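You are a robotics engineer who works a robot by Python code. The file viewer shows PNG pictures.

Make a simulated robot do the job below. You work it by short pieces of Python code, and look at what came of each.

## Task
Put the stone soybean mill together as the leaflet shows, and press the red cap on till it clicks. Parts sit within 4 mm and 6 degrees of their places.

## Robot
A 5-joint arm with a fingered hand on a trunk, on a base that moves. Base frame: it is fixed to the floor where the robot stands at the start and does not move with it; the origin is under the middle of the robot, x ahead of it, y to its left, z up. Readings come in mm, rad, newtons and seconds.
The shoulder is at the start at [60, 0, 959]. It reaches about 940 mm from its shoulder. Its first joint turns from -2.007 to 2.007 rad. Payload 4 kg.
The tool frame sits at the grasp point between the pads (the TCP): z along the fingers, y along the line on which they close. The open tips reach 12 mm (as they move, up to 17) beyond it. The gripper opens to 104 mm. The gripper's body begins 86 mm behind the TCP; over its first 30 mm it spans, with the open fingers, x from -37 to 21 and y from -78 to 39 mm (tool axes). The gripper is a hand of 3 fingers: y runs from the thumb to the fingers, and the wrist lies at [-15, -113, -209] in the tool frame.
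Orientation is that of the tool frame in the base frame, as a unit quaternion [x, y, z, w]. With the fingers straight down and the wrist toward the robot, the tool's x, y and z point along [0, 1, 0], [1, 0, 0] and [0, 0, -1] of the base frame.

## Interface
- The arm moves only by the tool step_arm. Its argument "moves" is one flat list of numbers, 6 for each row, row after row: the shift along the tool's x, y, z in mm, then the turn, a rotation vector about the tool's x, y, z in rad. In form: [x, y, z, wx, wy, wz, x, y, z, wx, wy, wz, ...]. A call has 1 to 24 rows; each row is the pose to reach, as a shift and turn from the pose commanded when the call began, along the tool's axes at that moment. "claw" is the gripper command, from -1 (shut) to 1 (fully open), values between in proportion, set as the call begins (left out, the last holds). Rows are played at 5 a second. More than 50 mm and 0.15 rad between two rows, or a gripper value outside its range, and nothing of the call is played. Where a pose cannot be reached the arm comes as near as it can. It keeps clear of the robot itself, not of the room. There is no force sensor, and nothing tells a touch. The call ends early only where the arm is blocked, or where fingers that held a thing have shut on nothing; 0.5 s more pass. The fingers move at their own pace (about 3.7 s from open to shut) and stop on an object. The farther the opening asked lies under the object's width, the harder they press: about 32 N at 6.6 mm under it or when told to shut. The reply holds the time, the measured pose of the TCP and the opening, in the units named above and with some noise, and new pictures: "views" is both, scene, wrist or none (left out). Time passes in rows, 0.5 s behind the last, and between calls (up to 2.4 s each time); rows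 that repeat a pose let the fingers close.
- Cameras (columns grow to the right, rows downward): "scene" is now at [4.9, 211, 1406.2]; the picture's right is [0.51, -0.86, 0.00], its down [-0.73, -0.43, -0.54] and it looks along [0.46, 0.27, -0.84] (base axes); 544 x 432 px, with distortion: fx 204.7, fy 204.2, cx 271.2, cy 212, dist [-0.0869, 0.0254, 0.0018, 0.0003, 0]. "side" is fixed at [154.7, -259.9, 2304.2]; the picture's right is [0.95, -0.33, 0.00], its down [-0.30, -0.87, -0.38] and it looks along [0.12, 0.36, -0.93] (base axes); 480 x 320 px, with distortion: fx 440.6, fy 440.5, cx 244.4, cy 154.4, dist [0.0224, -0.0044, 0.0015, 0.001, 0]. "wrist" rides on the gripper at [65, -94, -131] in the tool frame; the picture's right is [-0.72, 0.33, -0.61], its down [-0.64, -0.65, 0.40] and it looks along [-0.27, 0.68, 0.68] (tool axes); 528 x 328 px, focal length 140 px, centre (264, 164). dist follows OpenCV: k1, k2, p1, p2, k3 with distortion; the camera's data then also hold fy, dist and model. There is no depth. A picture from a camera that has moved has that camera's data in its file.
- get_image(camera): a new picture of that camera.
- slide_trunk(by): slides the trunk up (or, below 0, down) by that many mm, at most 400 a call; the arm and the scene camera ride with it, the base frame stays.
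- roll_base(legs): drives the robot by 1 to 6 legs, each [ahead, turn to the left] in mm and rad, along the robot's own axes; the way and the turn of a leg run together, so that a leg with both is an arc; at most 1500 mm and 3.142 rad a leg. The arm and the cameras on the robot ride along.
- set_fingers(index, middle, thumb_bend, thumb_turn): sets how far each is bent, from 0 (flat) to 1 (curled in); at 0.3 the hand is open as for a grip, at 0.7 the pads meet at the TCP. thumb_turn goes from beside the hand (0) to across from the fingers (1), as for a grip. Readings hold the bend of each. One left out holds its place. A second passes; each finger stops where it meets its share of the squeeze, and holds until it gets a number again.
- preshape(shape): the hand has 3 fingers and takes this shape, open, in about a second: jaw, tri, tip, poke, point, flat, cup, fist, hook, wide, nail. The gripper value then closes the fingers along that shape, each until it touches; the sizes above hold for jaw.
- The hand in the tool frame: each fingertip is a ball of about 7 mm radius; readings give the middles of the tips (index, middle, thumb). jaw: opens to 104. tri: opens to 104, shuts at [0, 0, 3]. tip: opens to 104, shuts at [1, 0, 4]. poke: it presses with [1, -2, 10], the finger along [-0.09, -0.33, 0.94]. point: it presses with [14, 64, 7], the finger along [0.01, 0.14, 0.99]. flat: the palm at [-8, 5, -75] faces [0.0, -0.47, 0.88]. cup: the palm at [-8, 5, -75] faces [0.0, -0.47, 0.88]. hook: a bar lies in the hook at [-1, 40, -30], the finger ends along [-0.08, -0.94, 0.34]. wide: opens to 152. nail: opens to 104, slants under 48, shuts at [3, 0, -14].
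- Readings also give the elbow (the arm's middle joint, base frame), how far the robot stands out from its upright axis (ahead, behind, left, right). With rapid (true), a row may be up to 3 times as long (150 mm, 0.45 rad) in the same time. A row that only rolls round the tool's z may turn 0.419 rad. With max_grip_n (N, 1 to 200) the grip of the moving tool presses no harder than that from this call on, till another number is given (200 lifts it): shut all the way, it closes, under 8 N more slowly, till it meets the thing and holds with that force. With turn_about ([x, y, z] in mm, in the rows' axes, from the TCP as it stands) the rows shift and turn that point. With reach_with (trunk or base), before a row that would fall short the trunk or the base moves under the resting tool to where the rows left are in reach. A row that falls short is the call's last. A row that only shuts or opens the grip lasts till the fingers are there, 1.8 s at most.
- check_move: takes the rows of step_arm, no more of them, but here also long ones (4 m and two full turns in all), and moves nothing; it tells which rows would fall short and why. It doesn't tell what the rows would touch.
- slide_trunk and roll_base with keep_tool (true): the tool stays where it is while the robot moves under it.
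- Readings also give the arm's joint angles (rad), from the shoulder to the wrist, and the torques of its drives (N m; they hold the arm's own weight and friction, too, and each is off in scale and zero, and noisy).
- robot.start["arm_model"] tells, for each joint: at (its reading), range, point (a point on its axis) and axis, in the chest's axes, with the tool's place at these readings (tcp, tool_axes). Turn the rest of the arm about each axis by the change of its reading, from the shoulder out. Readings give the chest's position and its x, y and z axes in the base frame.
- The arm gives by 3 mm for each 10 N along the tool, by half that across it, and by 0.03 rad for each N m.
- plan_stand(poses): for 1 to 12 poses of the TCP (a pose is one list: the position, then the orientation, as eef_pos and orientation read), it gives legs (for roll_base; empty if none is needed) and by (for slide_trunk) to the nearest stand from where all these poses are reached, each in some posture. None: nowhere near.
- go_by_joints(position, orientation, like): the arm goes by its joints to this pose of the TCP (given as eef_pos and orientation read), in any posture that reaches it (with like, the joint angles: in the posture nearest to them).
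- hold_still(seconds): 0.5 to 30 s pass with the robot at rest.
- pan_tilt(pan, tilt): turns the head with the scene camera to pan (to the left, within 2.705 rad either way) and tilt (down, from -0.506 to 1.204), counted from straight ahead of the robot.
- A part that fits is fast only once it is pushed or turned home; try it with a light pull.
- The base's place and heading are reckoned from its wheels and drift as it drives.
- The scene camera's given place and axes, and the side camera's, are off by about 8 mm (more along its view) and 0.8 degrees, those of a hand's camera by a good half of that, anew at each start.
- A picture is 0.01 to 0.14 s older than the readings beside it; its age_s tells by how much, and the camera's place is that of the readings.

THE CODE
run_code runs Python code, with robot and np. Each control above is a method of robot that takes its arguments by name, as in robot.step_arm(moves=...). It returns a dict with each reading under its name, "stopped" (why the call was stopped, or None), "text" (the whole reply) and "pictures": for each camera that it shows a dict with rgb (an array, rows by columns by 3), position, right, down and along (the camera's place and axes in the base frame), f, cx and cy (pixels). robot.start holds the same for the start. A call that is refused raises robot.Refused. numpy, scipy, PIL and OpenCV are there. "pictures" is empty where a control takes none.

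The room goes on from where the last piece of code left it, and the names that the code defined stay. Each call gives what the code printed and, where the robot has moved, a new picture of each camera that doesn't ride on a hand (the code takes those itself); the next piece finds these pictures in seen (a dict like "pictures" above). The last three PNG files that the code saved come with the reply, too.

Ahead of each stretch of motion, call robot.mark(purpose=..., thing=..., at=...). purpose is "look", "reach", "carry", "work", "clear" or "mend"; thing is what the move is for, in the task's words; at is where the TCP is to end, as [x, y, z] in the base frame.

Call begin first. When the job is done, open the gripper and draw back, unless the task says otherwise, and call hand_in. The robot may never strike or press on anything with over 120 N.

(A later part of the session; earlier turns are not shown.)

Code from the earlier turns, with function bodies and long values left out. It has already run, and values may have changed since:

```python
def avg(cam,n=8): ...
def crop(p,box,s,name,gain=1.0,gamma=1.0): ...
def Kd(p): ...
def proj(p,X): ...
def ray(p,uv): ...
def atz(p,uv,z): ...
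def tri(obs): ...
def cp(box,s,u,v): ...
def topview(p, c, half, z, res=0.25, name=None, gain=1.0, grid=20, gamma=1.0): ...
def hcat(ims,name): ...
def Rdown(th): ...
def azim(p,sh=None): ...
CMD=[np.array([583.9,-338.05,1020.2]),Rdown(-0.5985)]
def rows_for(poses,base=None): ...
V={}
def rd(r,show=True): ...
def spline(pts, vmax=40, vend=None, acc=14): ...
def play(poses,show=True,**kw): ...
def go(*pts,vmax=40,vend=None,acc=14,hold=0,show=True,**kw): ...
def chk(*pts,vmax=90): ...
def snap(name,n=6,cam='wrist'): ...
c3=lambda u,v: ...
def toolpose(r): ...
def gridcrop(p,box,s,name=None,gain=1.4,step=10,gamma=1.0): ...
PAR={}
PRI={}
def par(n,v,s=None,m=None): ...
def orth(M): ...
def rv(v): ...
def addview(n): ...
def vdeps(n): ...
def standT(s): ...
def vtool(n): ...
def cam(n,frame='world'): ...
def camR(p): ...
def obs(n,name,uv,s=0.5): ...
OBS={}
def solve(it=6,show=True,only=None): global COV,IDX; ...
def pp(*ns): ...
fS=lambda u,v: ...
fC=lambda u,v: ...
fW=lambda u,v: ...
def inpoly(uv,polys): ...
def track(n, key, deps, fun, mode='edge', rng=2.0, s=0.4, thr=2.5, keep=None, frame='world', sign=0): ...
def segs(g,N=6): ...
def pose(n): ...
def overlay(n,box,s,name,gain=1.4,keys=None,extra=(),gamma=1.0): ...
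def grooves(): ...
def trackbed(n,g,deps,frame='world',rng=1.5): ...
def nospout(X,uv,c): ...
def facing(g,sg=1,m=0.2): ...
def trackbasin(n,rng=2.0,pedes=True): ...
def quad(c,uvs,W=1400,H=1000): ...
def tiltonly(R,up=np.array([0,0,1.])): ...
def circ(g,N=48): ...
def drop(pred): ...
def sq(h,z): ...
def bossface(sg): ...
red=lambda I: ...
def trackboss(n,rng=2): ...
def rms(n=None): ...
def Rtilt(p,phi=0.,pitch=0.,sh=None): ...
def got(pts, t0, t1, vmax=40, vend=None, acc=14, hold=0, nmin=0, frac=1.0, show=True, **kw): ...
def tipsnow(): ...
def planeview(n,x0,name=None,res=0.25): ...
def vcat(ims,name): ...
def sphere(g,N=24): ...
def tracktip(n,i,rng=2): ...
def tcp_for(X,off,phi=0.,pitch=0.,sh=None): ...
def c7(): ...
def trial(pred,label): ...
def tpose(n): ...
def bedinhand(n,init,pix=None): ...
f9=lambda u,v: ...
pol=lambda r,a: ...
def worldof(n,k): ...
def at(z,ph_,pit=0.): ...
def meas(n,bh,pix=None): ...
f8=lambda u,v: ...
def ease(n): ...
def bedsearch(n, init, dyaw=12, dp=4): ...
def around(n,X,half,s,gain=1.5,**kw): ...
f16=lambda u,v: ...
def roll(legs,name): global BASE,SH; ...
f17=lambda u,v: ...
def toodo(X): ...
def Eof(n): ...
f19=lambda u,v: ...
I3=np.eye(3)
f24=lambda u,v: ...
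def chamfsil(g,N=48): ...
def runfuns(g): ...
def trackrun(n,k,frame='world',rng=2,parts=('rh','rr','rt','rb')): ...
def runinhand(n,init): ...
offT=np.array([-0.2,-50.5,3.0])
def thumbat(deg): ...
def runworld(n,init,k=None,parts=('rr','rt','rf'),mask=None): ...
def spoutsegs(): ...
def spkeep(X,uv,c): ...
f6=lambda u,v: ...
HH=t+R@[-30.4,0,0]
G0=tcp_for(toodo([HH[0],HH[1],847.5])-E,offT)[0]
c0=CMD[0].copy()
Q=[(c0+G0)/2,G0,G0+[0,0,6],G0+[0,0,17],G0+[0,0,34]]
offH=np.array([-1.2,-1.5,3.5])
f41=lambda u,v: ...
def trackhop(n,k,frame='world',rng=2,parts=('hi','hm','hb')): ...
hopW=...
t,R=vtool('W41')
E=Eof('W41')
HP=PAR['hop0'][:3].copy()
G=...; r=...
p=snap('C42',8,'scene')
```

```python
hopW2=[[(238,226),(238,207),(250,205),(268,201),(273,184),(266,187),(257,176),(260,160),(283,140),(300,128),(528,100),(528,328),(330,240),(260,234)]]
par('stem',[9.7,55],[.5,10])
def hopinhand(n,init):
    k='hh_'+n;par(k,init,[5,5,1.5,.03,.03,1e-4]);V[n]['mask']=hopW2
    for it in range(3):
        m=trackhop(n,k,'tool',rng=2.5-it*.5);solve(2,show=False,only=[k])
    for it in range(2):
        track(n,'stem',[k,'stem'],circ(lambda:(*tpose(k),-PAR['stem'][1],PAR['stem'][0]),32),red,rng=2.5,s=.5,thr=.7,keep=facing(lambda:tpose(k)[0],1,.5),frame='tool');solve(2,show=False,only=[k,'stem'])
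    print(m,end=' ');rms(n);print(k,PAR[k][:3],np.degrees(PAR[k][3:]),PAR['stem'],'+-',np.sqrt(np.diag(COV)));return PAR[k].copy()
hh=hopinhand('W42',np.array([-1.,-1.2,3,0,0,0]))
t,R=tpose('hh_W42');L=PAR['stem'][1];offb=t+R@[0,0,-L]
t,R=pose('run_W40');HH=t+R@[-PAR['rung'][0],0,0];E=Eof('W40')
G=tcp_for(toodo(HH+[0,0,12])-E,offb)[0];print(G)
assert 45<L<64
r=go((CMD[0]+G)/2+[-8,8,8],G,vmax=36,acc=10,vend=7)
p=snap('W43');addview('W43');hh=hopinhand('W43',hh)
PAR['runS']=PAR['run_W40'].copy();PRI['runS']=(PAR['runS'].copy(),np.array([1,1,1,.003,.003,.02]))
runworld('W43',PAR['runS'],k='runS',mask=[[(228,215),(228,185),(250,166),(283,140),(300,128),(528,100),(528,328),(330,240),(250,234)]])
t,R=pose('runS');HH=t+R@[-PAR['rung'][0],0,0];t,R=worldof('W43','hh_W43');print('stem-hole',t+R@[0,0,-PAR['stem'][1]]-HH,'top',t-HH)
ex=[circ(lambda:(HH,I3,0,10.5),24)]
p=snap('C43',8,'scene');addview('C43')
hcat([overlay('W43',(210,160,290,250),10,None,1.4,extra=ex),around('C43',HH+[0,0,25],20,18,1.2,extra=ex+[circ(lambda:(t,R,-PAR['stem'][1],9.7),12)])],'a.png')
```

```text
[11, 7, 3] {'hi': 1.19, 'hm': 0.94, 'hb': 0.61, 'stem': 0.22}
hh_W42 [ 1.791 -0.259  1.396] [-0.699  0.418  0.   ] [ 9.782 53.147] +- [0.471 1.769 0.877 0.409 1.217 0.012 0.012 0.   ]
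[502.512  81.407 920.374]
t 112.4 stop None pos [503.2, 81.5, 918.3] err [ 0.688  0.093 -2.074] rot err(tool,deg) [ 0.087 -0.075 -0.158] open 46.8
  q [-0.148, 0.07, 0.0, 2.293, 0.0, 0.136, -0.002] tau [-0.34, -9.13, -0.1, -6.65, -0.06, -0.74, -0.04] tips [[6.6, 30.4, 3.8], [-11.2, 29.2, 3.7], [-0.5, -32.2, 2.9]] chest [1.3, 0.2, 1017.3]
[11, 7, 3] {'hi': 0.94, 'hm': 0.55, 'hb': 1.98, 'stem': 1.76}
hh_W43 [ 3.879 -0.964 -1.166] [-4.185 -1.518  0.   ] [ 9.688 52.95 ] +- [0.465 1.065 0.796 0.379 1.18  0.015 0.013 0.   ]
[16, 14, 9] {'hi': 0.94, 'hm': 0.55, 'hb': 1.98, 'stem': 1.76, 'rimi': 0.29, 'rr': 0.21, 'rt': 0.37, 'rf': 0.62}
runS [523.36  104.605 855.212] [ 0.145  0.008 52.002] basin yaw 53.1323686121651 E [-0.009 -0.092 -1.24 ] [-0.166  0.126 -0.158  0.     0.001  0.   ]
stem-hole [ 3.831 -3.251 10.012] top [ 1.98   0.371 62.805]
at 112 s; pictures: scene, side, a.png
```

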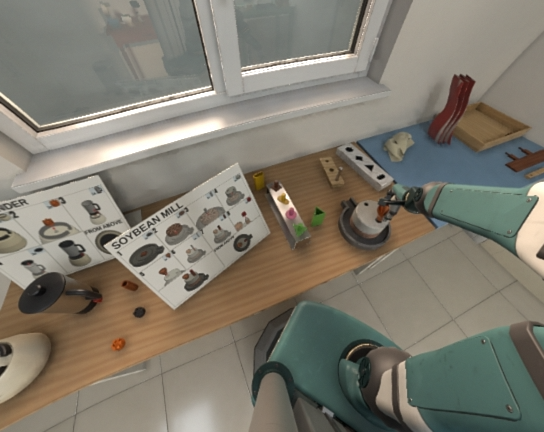

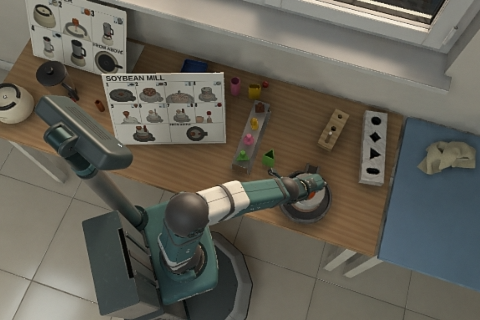

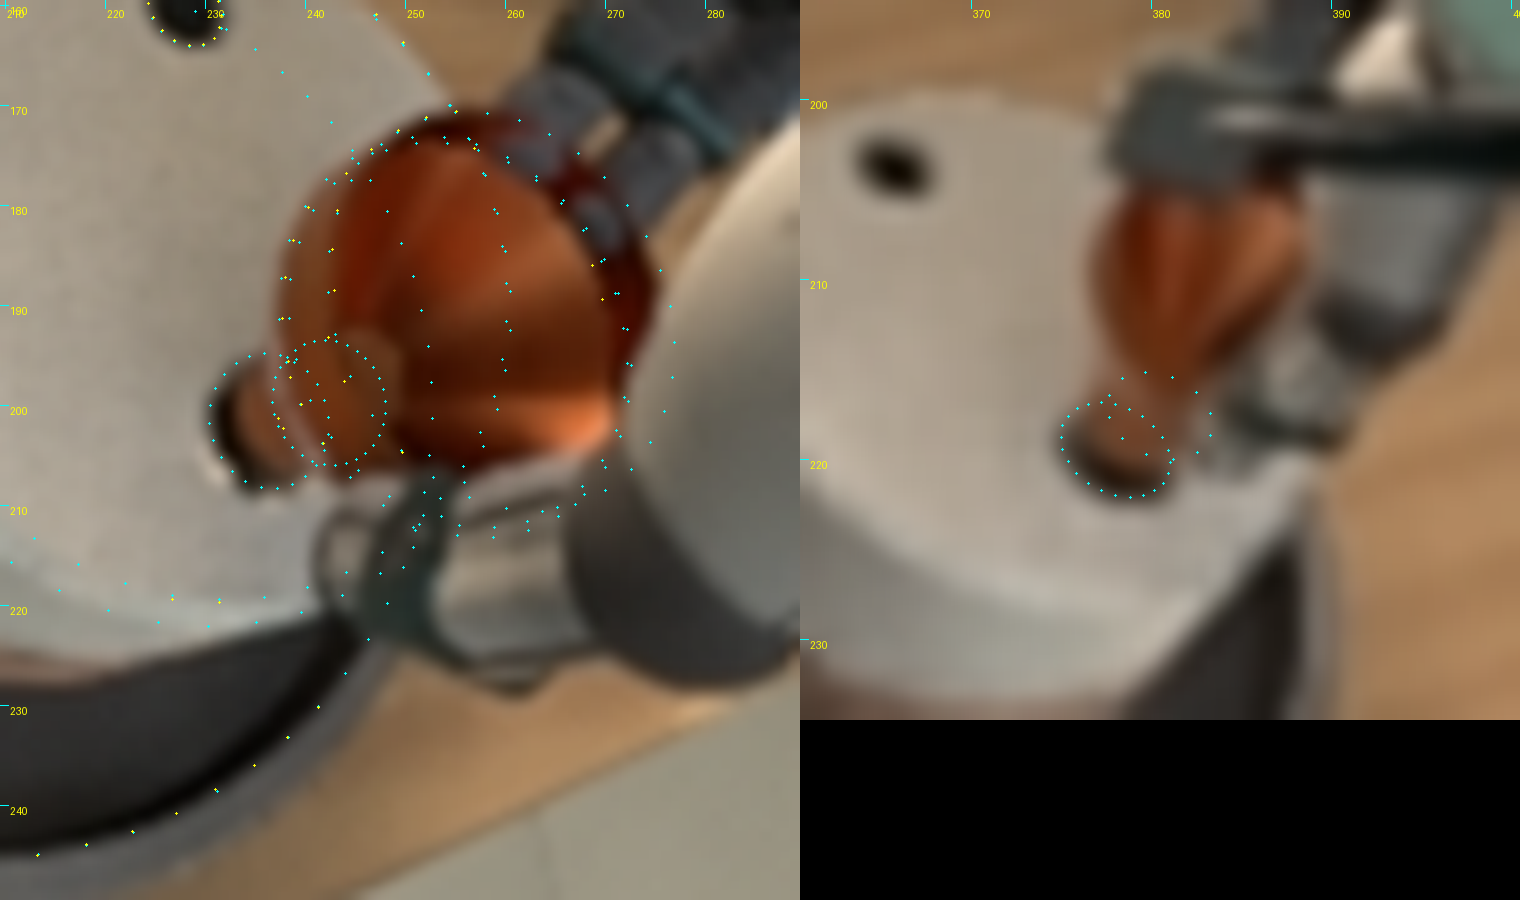

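```python
drop(lambda k:k[0]=='tr' and k[1]=='W43' and k[2] in('hi','hm','hb','stem'))
PRI['hh_W42']=(np.array([-.3,-1.3,3,0,0,0]),np.array([.8,.7,1,.03,.03,1e-4]));solve(3,only=['hh_W42','stem']);pp('hh_W42','stem')
t,R=worldof('W43','hh_W42');L=PAR['stem'][1];print('stem-hole',t+R@[0,0,-L]-HH,'top',t-HH)
ex=[circ(lambda:(HH,I3,0,10.5),24),circ(lambda:(t,R,-L,9.7),24),circ(lambda:(t,R,-11.3,27.3),32),circ(lambda:(t,R,0,26.2),32)]
hcat([overlay('W43',(220,160,290,230),11,None,1.4,keys=['zz'],extra=ex),around('C43',HH+[0,0,25],16,22,1.2,extra=ex)],'a.png')
```

```text
chi2/n 0.68 31
hh_W42 [ 0.822 -0.124  2.523 -0.003  0.007  0.   ] +- [0.506 0.282 0.699 0.011 0.012 0.   ]
stem [ 9.768 52.376] +- [0.47  1.588]
stem-hole [-1.595  0.519 14.128] top [-1.16   0.747 66.502]
at 112 s; pictures: a.png
```

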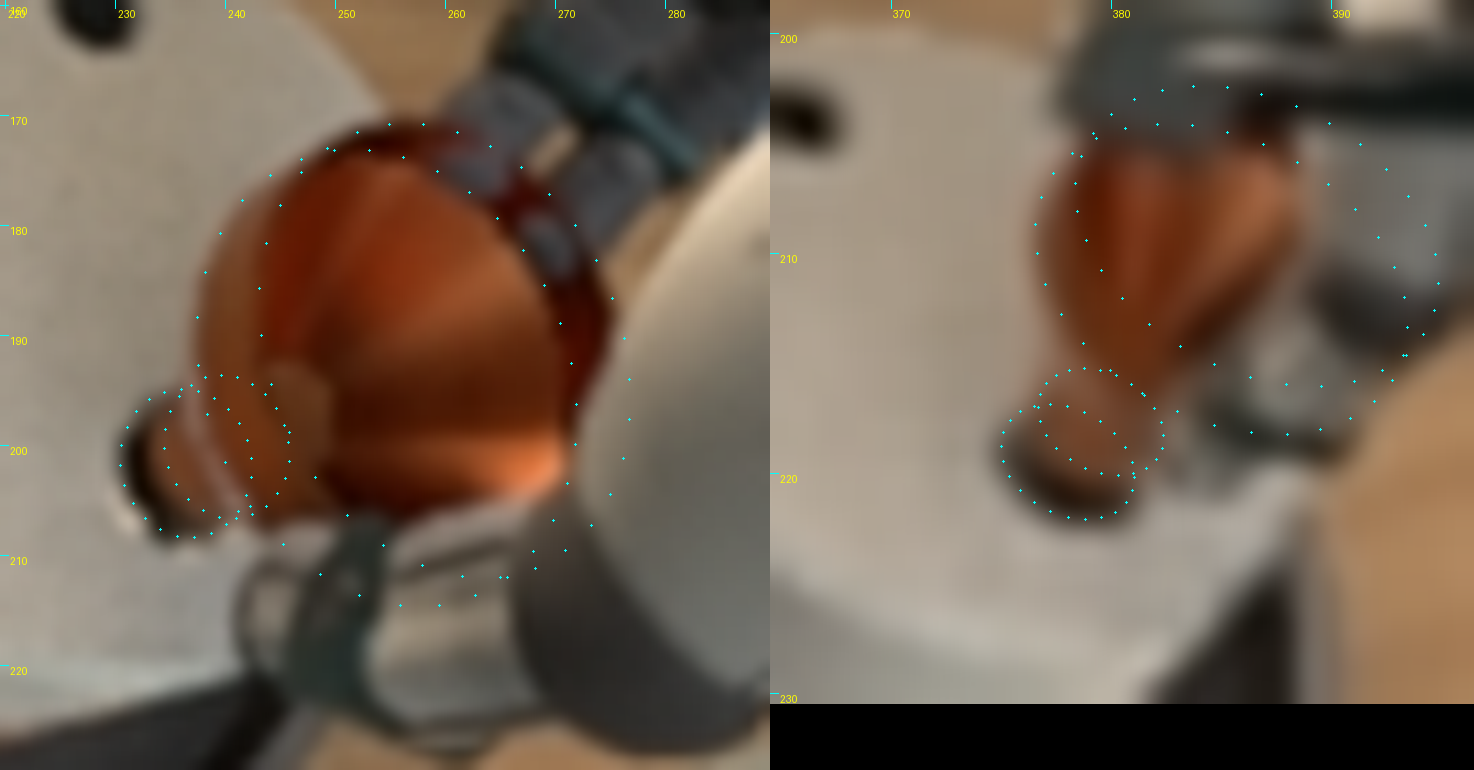

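```python
c0=CMD[0]+[1.5,-.6,0];R=Rdown(azim(c0))
r=play([(c0-[0,0,z],R) for z in (2.5,6,9,12,15,18,20)])
p=snap('W44',4);addview('W44');im1=gridcrop(p,(220,160,290,230),9,None,1.4)
if r['eef_pos'][2]-CMD[0][2]<1:
    r=play([(c0-[0,0,z],R) for z in (24,28,31,33)])
p=snap('W45',4);addview('W45');hcat([im1,gridcrop(p,(220,160,290,230),9,None,1.4)],'a.png')
p=snap('C45',8,'scene');addview('C45');around('C45',HH+[0,0,10],22,20,1.2).save('b.png')
```

```text
t 114.2 stop None pos [504.5, 80.6, 899.5] err [ 0.488 -0.207 -0.874] rot err(tool,deg) [-0.162 -0.012 -0.1  ] open 46.8
  q [-0.147, 0.115, 0.0, 2.311, 0.0, 0.065, -0.003] tau [-0.48, -9.48, 0.26, -6.16, 0.03, -0.73, -0.05] tips [[6.6, 30.4, 3.8], [-11.2, 29.2, 3.7], [-0.5, -32.2, 2.9]] chest [1.2, 0.1, 1017.3]
t 115.1 stop None pos [505.0, 80.5, 886.9] err [ 0.988 -0.307 -0.474] rot err(tool,deg) [-0.237 -0.099 -0.1  ] open 46.8
  q [-0.147, 0.147, 0.0, 2.32, 0.0, 0.024, -0.003] tau [-0.48, -8.7, 0.64, -5.38, -0.09, -0.45, -0.1] tips [[6.6, 30.4, 3.8], [-11.2, 29.2, 3.7], [-0.5, -32.2, 2.9]] chest [1.1, -0.0, 1017.4]
at 115 s; pictures: scene, side, a.png, b.png
```

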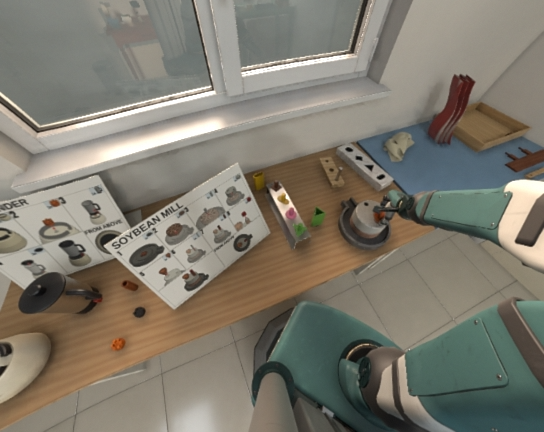

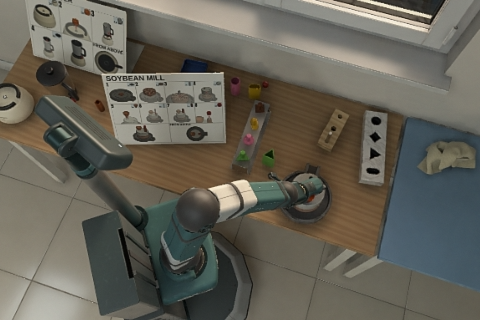

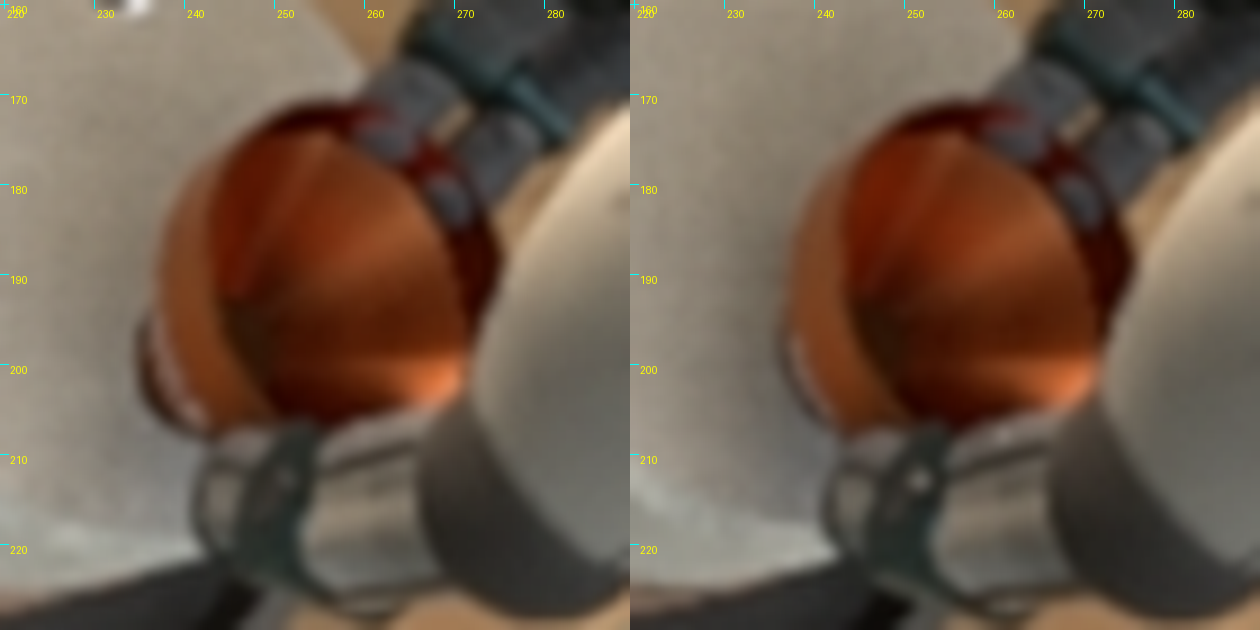

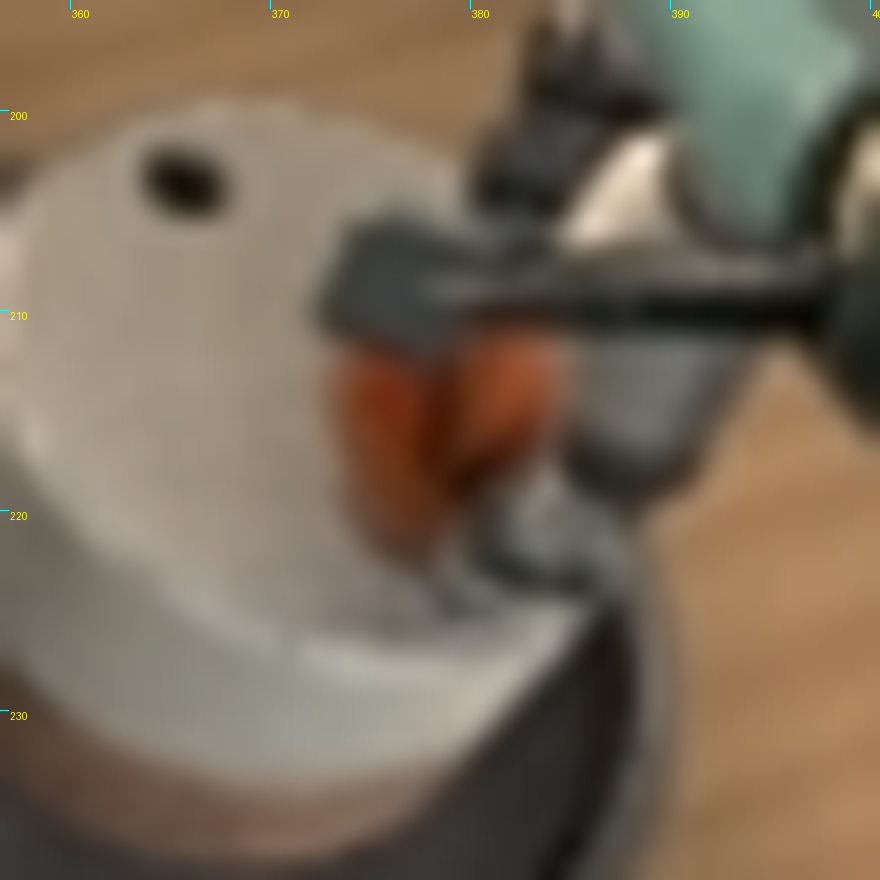

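```python
c0=CMD[0].copy();R=CMD[1]
robot.mark(purpose='work',thing='hopper',at=[float(x) for x in c0-[0,0,4]])
r=play([(c0-[0,0,z],R) for z in (2,4)])
if r['eef_pos'][2]-CMD[0][2]>1.0:
    robot.mark(purpose='clear',thing='hopper',at=[float(x) for x in c0+[0,0,40]])
    r=play([(c0+[0,0,z],R) for z in (-1,0,0,0,0,4,12,25,40)],claw=0.4)
p=snap('W46');addview('W46');gridcrop(p,(170,140,300,270),8,'a.png',1.4)
```

```text
t 115.7 stop None pos [505.9, 80.7, 886.7] err [ 1.888 -0.107  3.326] rot err(tool,deg) [-0.323 -0.024 -0.1  ] open 46.9
  q [-0.147, 0.15, 0.0, 2.32, 0.0, 0.019, -0.003] tau [-0.72, -5.62, 0.16, -3.37, -0.08, 0.3, -0.05] tips [[6.5, 28.9, 4.0], [-10.8, 27.7, 3.2], [-0.5, -32.2, 2.9]] chest [1.8, 0.3, 1018.3]
t 117.9 stop None pos [504.5, 80.1, 923.9] err [ 0.488 -0.707 -3.474] rot err(tool,deg) [-0.162 -0.012 -0.261] open 71.4
  q [-0.147, 0.058, 0.0, 2.288, 0.0, 0.147, -0.003] tau [-0.12, -8.79, 0.64, -6.7, -0.06, -0.6, -0.1] tips [[6.3, 44.3, 4.5], [-10.8, 44.8, 2.6], [0.3, -44.2, 2.8]] chest [1.6, -1.5, 1017.6]
at 118 s; pictures: scene, side, a.png
```

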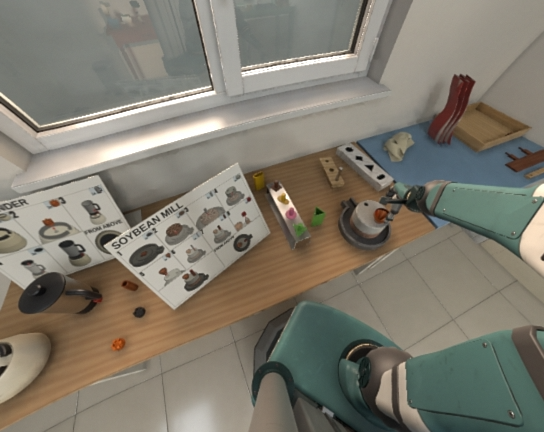

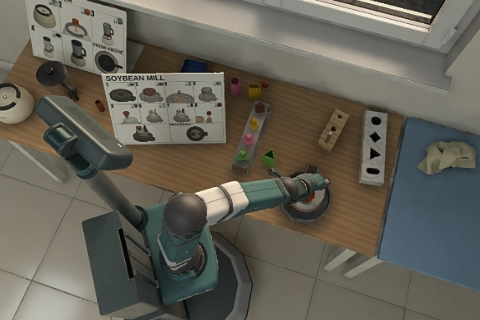

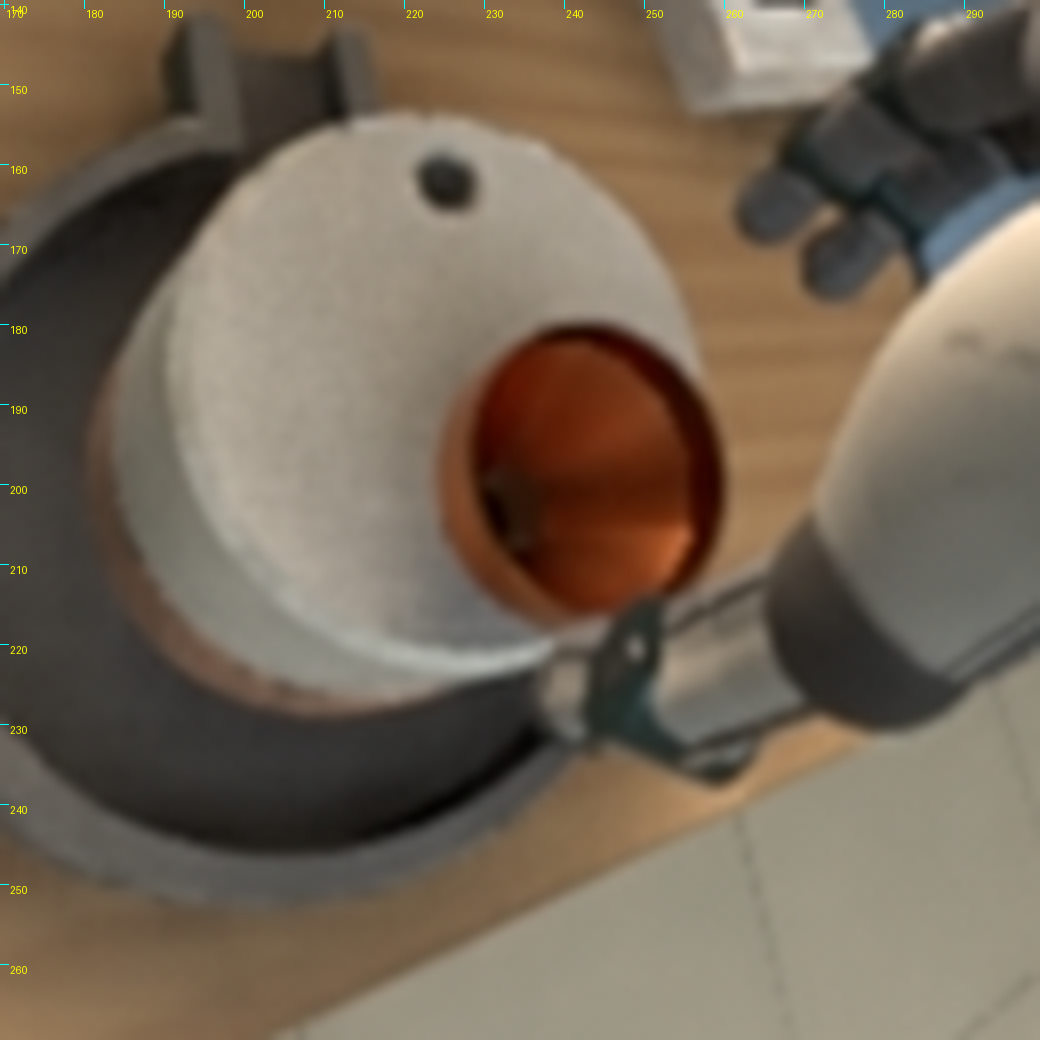

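```python
V['W46']['mask']=hopW
runworld('W46',PAR['runS'].copy(),mask=hopW+[[(221,220),(221,185),(240,176),(265,185),(265,220)]])
V['W46']['mask']=hopW;par('hopS',list(HH+[0,0,35])+[0,0,0],[5,5,5,.1,.1,1e-4])
for it in range(3):trackhop('W46','hopS',rng=2-it*.3);solve(2,show=False,only=['hopS'])
pp('hopS');print(PAR['hopS'][:3]-HH);rms('W46')
RT=PAR['L_rodtop'].copy();offR=np.array([-2.3,1.3,3.7]);E=Eof('W41')
G=tcp_for(toodo(RT+[0,0,14])-E,offR)[0]
robot.mark(purpose='reach',thing='handle rod',at=[float(x) for x in G-[0,0,30]])
r=go([610,195,912],G+[-10,-11,22],G,vmax=36,acc=12,vend=6,claw=-0.42)
p=snap('W47');addview('W47');gridcrop(p,(190,140,300,250),9,'a.png',1.7)
```

```text
[16, 19, 12] {'rimi': 0.36, 'rr': 0.46, 'rt': 0.48, 'rf': 0.49}
run_W46 [523.142 104.52  855.193] [ 0.133  0.007 51.797] basin yaw 53.1323686121651 E [ 0.443 -0.461 -2.115] [-0.532 -0.217  0.278  0.     0.001  0.   ]
hopS [507.08   80.325 888.399  -0.024  -0.001   0.   ] +- [0.849 0.357 1.466 0.019 0.016 0.   ]
[ 2.478 -0.269 33.245]
{'rimi': 0.36, 'rr': 0.46, 'rt': 0.48, 'rf': 0.49, 'hi': 0.28, 'hm': 0.38, 'hb': 0.39}
t 120.8 stop None pos [684.3, 283.8, 858.8] err [ 0.687  0.724 -1.553] rot err(tool,deg) [ 0.191 -0.126 -0.128] open 31.2
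  q [-0.405, 0.752, 0.0, 1.428, 0.0, 0.319, -0.002] tau [0.14, -20.03, 0.46, -6.5, 0.04, -0.72, -0.05] tips [[6.3, 22.0, 3.3], [-10.8, 22.0, 4.4], [0.1, -23.2, 3.6]] chest [1.5, -1.4, 1017.6]
at 121 s; pictures: scene, side, a.png
```

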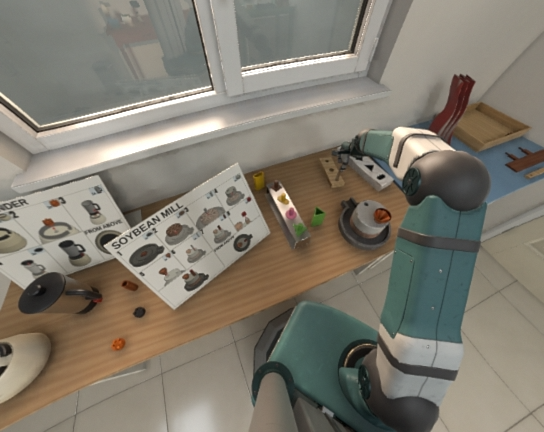

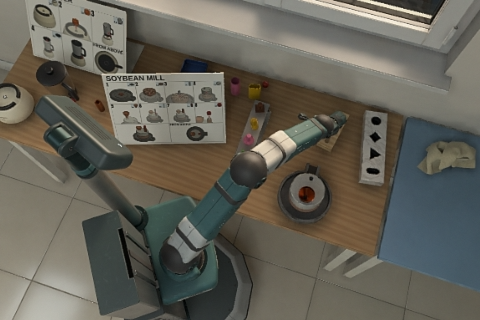

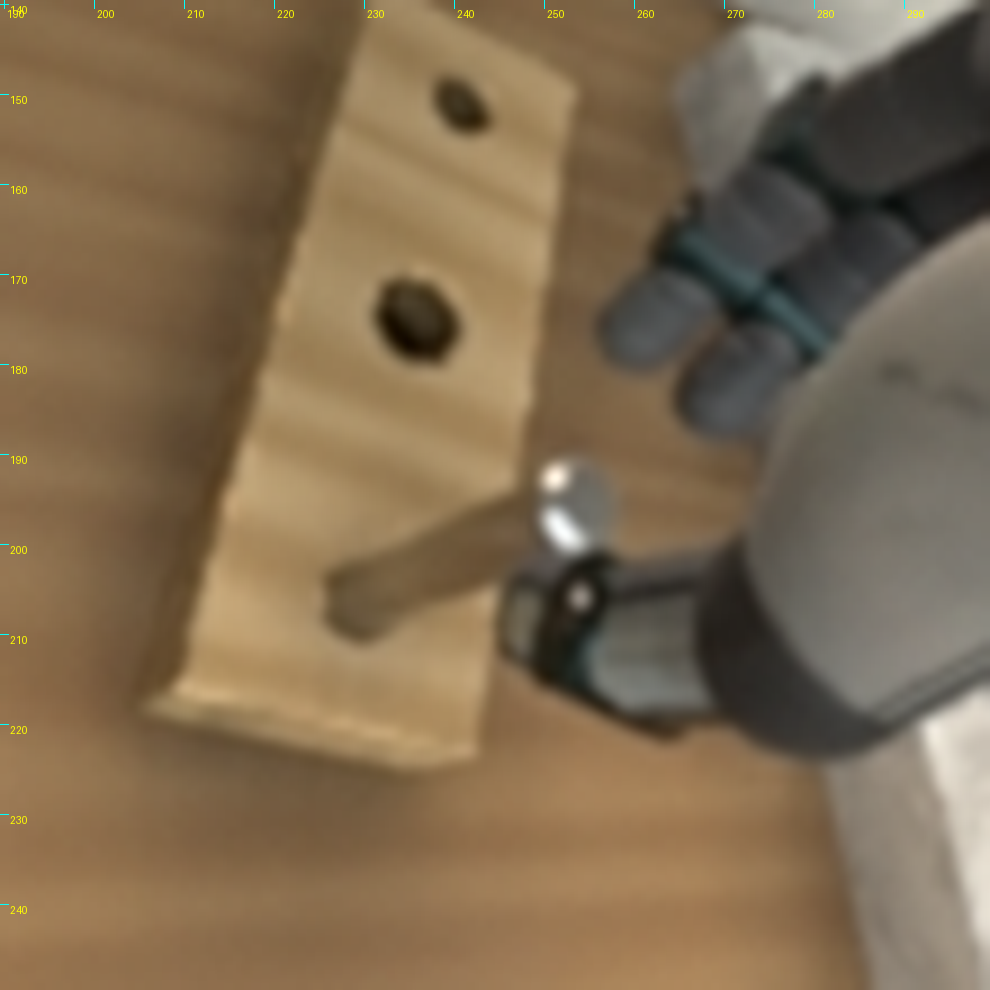

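```python
gridcrop(V['W47'],(0,0,528,328),2.5,'/tmp/a.png',1.4,20) if False else None
gridcrop(V['W47'],(0,0,528,328),3,'/tmp/a.png',1.4,20)
gridcrop(V['W47'],(200,140,320,240),10,'/tmp/b.png',1.4)
```

```text
at 121 s; pictures: a.png, b.png
```

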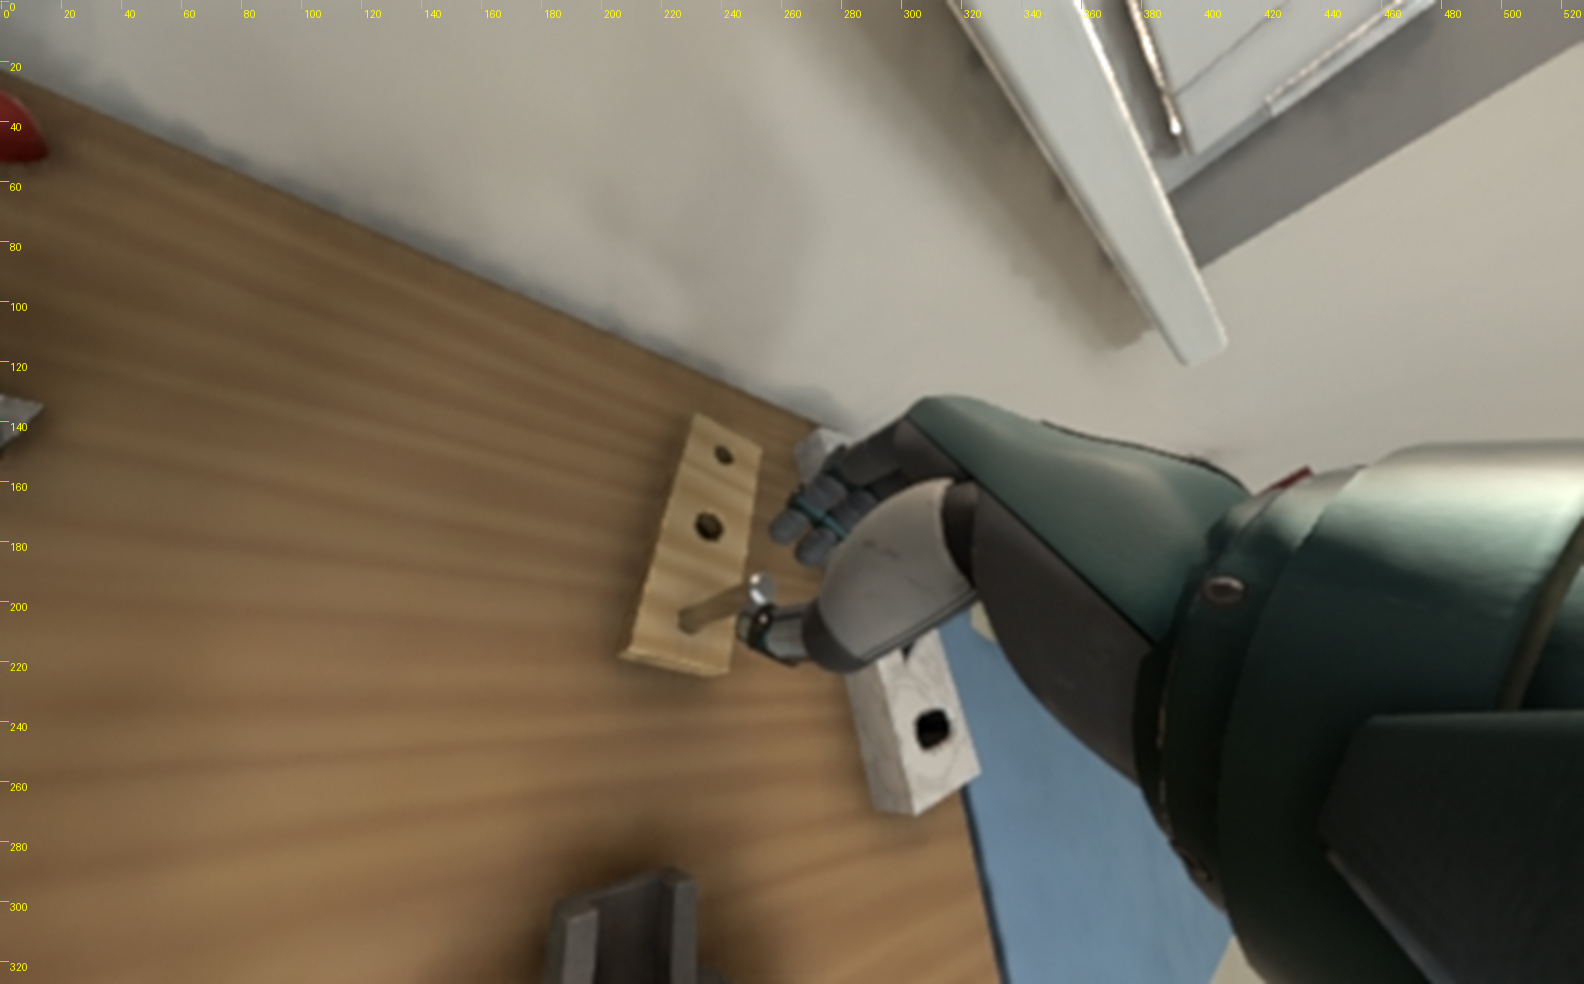

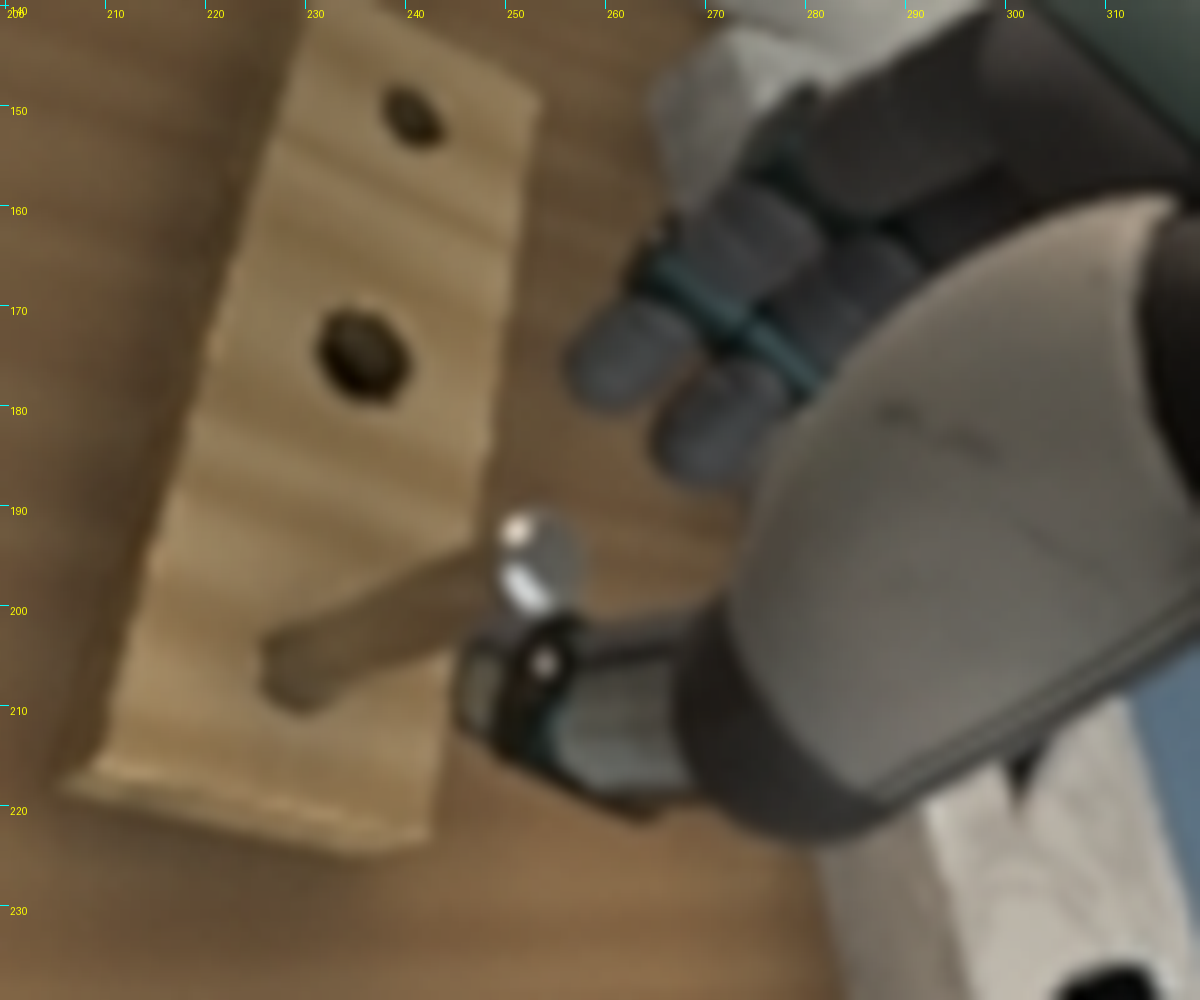

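```python
c=cam('W47')
print(PAR['L_rodtop'],PAR['L_rodbot'],proj(c,PAR['L_rodtop']),proj(c,PAR['L_rodbot']))
print(OBS['rodtop'],OBS['rodbot'])
print(atz(c,(253.3,195.3),840.9),atz(c,(229.6,206.5),766.4))
print(V['W47']['rd']['fingertips'],Eof('W47'),offR)
for k in ['rackA','rackB','rackC','rackD']: print(k,PAR['L_'+k],proj(c,PAR['L_'+k]))
t,R=vtool('W47');print('rod top in tool',R.T@(PAR['L_rodtop']-t),R.T@(PAR['L_rodbot']-t))
```

```text
[686.435 281.569 840.851] [687.11  280.986 766.389] [253.012 195.14 ] [229.199 205.948]
{'S0': array([330.   , 132.833]), 'C0': array([344.667, 157.333]), 'W14': array([193.5,  58.7]), 'W13': array([294.5,  78. ]), 'W11': array([243.,  58.]), 'W12': array([249.7,  54.3]), 'W16': array([292.25, 244.  ]), 'W17': array([208.1, 320.5]), 'W41': array([259.5  , 250.643])} {'W14': array([193.6,  97.7]), 'W13': array([267.8,  94.3]), 'W11': array([229.3,  88.3]), 'W12': array([233.2,  85. ]), 'W1': array([18.5, 86. ]), 'S0': array([326.3, 140.3]), 'C0': array([339.6, 169.6]), 'W16': array([266.5 , 231.75]), 'W17': array([200.5, 279.9]), 'W37': array([199.167,  91.167]), 'W41': array([225.643, 249.643])}
[686.665 281.158 840.9  ] [687.195 279.806 766.4  ]
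[[6.3, 22.0, 3.3], [-10.8, 22.0, 4.4], [0.1, -23.2, 3.6]] [ 0.345  0.116 -0.181] [-2.3  1.3  3.7]
rackA [689.859 243.618 766.379] [241.761 223.349]
rackB [815.704 356.534 766.348] [253.174 148.816]
rackC [775.861 401.59  766.353] [230.914 136.581]
rackD [650.05  287.453 766.322] [208.592 216.205]
rod top in tool [-2.397  1.543 19.322] [-3.086  2.015 93.785]
at 121 s; pictures: none, as the robot has not moved
```

```python
pg=CMD[0]+[0.2,-0.3,-33]
robot.mark(purpose='reach',thing='handle rod',at=[float(x) for x in pg])
go(pg,vmax=16,vend=5,acc=8)
r=play([(CMD[0],CMD[1])],claw=-1,max_grip_n=14)
snap('W48',6);addview('W48')
gridcrop(V['W48'],(200,140,320,240),10,'/tmp/b.png',1.4)
```

```text
t 122.3 stop None pos [684.8, 281.9, 825.5] err [ 0.987 -0.876 -1.853] rot err(tool,deg) [ 0.191 -0.126 -0.157] open 31.2
  q [-0.405, 0.805, 0.0, 1.438, 0.0, 0.253, -0.003] tau [-0.6, -19.92, 0.51, -7.16, -0.1, -0.64, -0.02] tips [[6.3, 22.0, 3.3], [-10.8, 22.0, 4.4], [0.1, -23.2, 3.6]] chest [1.5, -1.5, 1017.6]
t 124.2 stop None pos [684.9, 282.0, 825.2] err [ 1.087 -0.776 -2.153] rot err(tool,deg) [ 0.191 -0.126 -0.157] open 4.4
  q [-0.405, 0.806, 0.0, 1.438, 0.0, 0.253, -0.003] tau [-0.45, -20.41, 0.86, -6.65, -0.07, -0.46, -0.06] tips [[6.3, 7.5, 3.9], [-11.0, 9.5, 3.4], [-0.4, -11.4, 3.2]] chest [1.5, -1.5, 1017.6]
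at 124 s; pictures: scene, side, b.png
```

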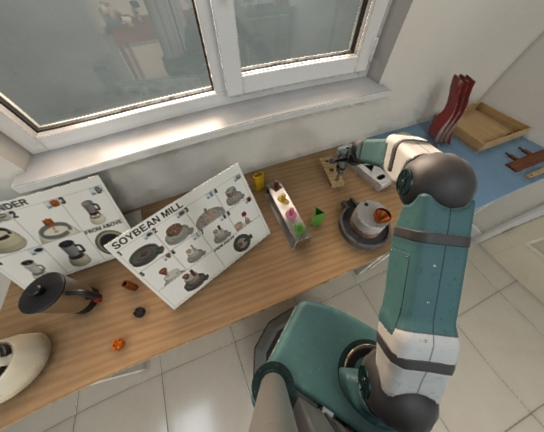

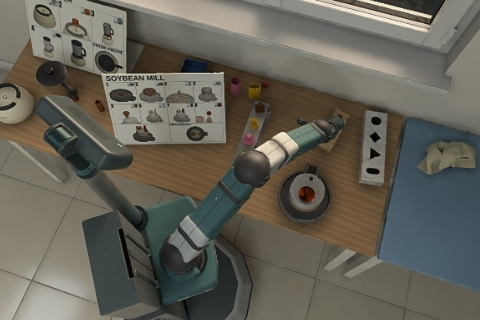

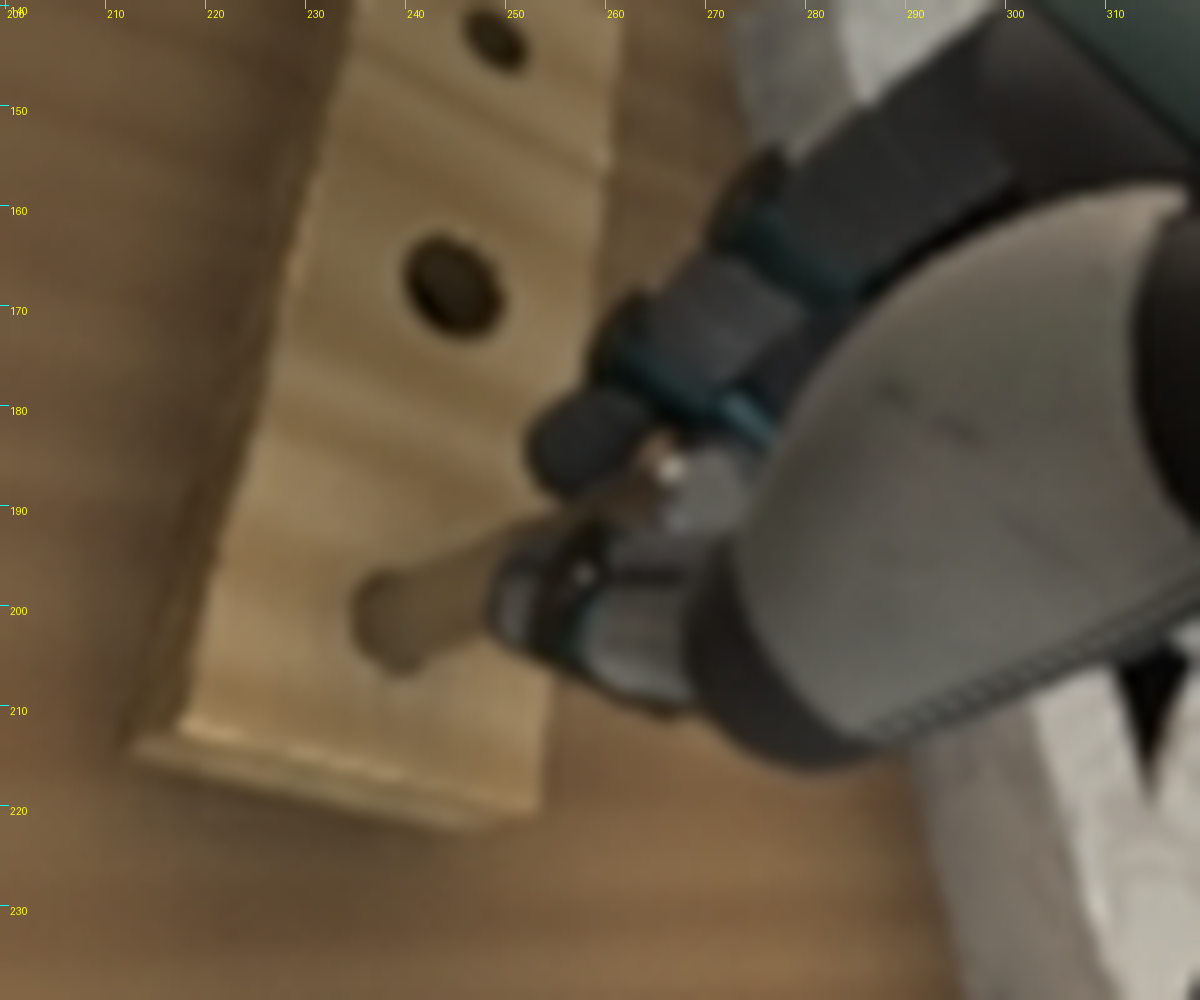

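```python
t,R=pose('runS');HOLE=t+R@[PAR['rung'][1],0,0];print(HOLE,PAR['rung'])
t,R=pose('run_W46');print(t+R@[PAR['rung'][1],0,0])
offR=np.array([-3.3,0.8,82.])
pH,RH,_=tcp_for(toodo(HOLE),offR);print(pH)
robot.mark(purpose='carry',thing='handle rod',at=[float(x) for x in pH-[0,0,25]])
go(CMD[0]+[0,0,60],vmax=22,acc=7)
snap('W49',8);addview('W49');snap('S49',8,'scene');addview('S49');snap('C49',8,'side');addview('C49')
gridcrop(V['W49'],(200,150,300,240),12,'/tmp/b.png',1.4)
X=CMD[0]+[0,0,-40]
hcat([around('S49',X,25,14),around('C49',X,25,14)]).save('/tmp/c.png')
```

```text
[548.826 137.203 855.291] [30.47  41.366 10.459  7.038 59.419  3.225 47.31 ]
[548.725 137.026 855.266]
[547.128 140.182 937.291]
t 125.7 stop None pos [684.1, 284.7, 885.8] err [ 0.287  1.924 -1.553] rot err(tool,deg) [ 0.191 -0.126 -0.157] open 5.2
  q [-0.407, 0.716, 0.0, 1.412, 0.0, 0.37, -0.002] tau [-0.69, -19.82, 0.47, -7.26, -0.03, -0.68, -0.15] tips [[5.4, 6.0, 2.6], [-12.2, 9.3, 3.8], [1.3, -10.5, 1.4]] chest [1.5, -1.5, 1017.6]
Traceback (most recent call last):
  File "code82", line 10, in <module>
    hcat([around('S49',X,25,14),around('C49',X,25,14)]).save('/tmp/c.png')
    ~~~~^^^^^^^^^^^^^^^^^^^^^^^^^^^^^^^^^^^^^^^^^^^^^^^
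TypeError: hcat() missing 1 required positional argument: 'name'
at 126 s; pictures: scene, side, b.png
```

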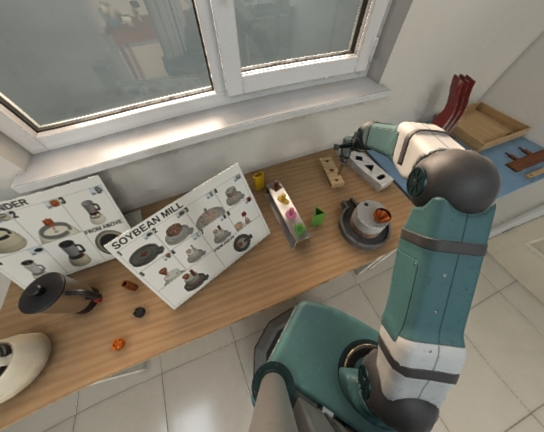

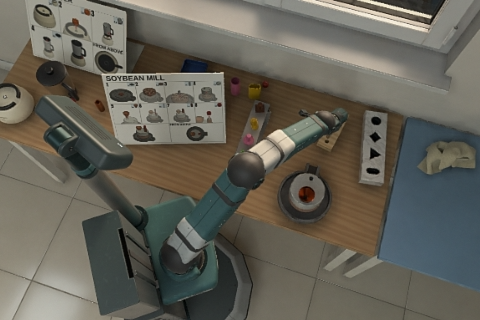

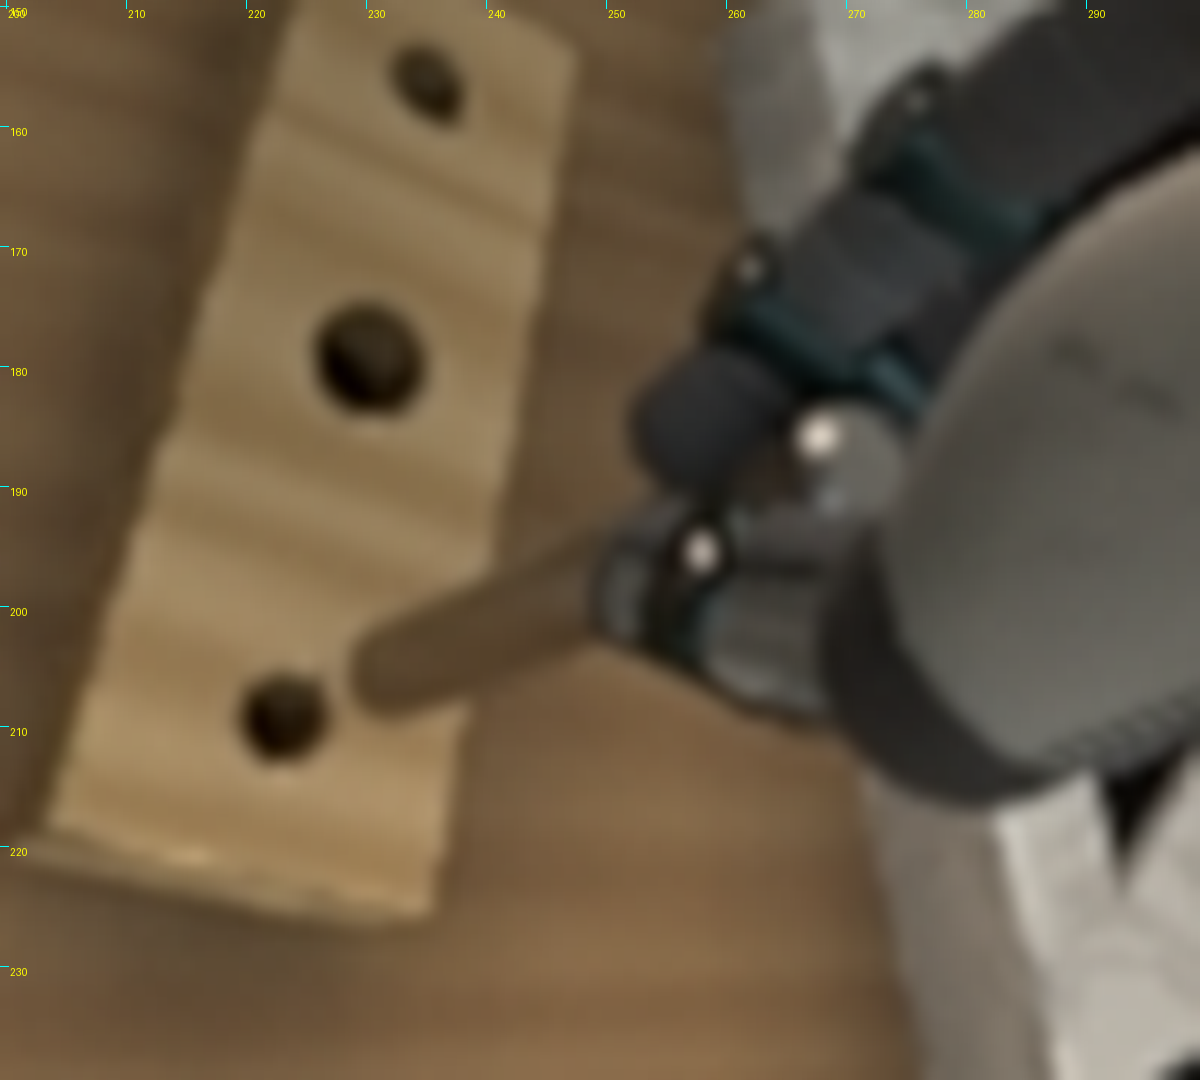

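```python
X=CMD[0]+[0,0,-40]
t,R=vtool('W49')
def rodfun(a,b,r=7.0):
    def fun(c):
        A,B=np.array(a(),float),np.array(b(),float);d=(B-A)/np.linalg.norm(B-A);v=A-c;v=v-d*(v@d);D=np.linalg.norm(v);v/=D;e=np.cross(d,v)
        rr=r() if callable(r) else r
        u=((np.arange(14)+.5)/14)[:,None];P_=A+(B-A)*u
        o=[P_+s*e*rr*np.sqrt(1-rr*rr/D/D)-v*rr*rr/D for s in (1,-1)]
        return np.vstack(o),np.tile(d,(28,1))
    return fun
ex=[rodfun(lambda:t+R@[-3.3,.8,-14],lambda:t+R@[-3.3,.8,83]),circ(lambda:(t+R@[-3.3,.8,83],I3,0,7),16),circ(lambda:(t+R@[-3.3,.8,-14],I3,0,7),16)]
hcat([around('S49',X,20,16,extra=ex),around('C49',X,20,16,extra=ex)],'/tmp/c.png')
overlay('W49',(215,170,285,225),16,'/tmp/b.png',1.6,extra=ex)
print(tipsnow())
```

```text
[[  6.314   6.158   4.353]
 [-11.406   9.472   5.353]
 [  1.296 -10.115   3.353]]
at 126 s; pictures: scene, side, c.png, b.png
```

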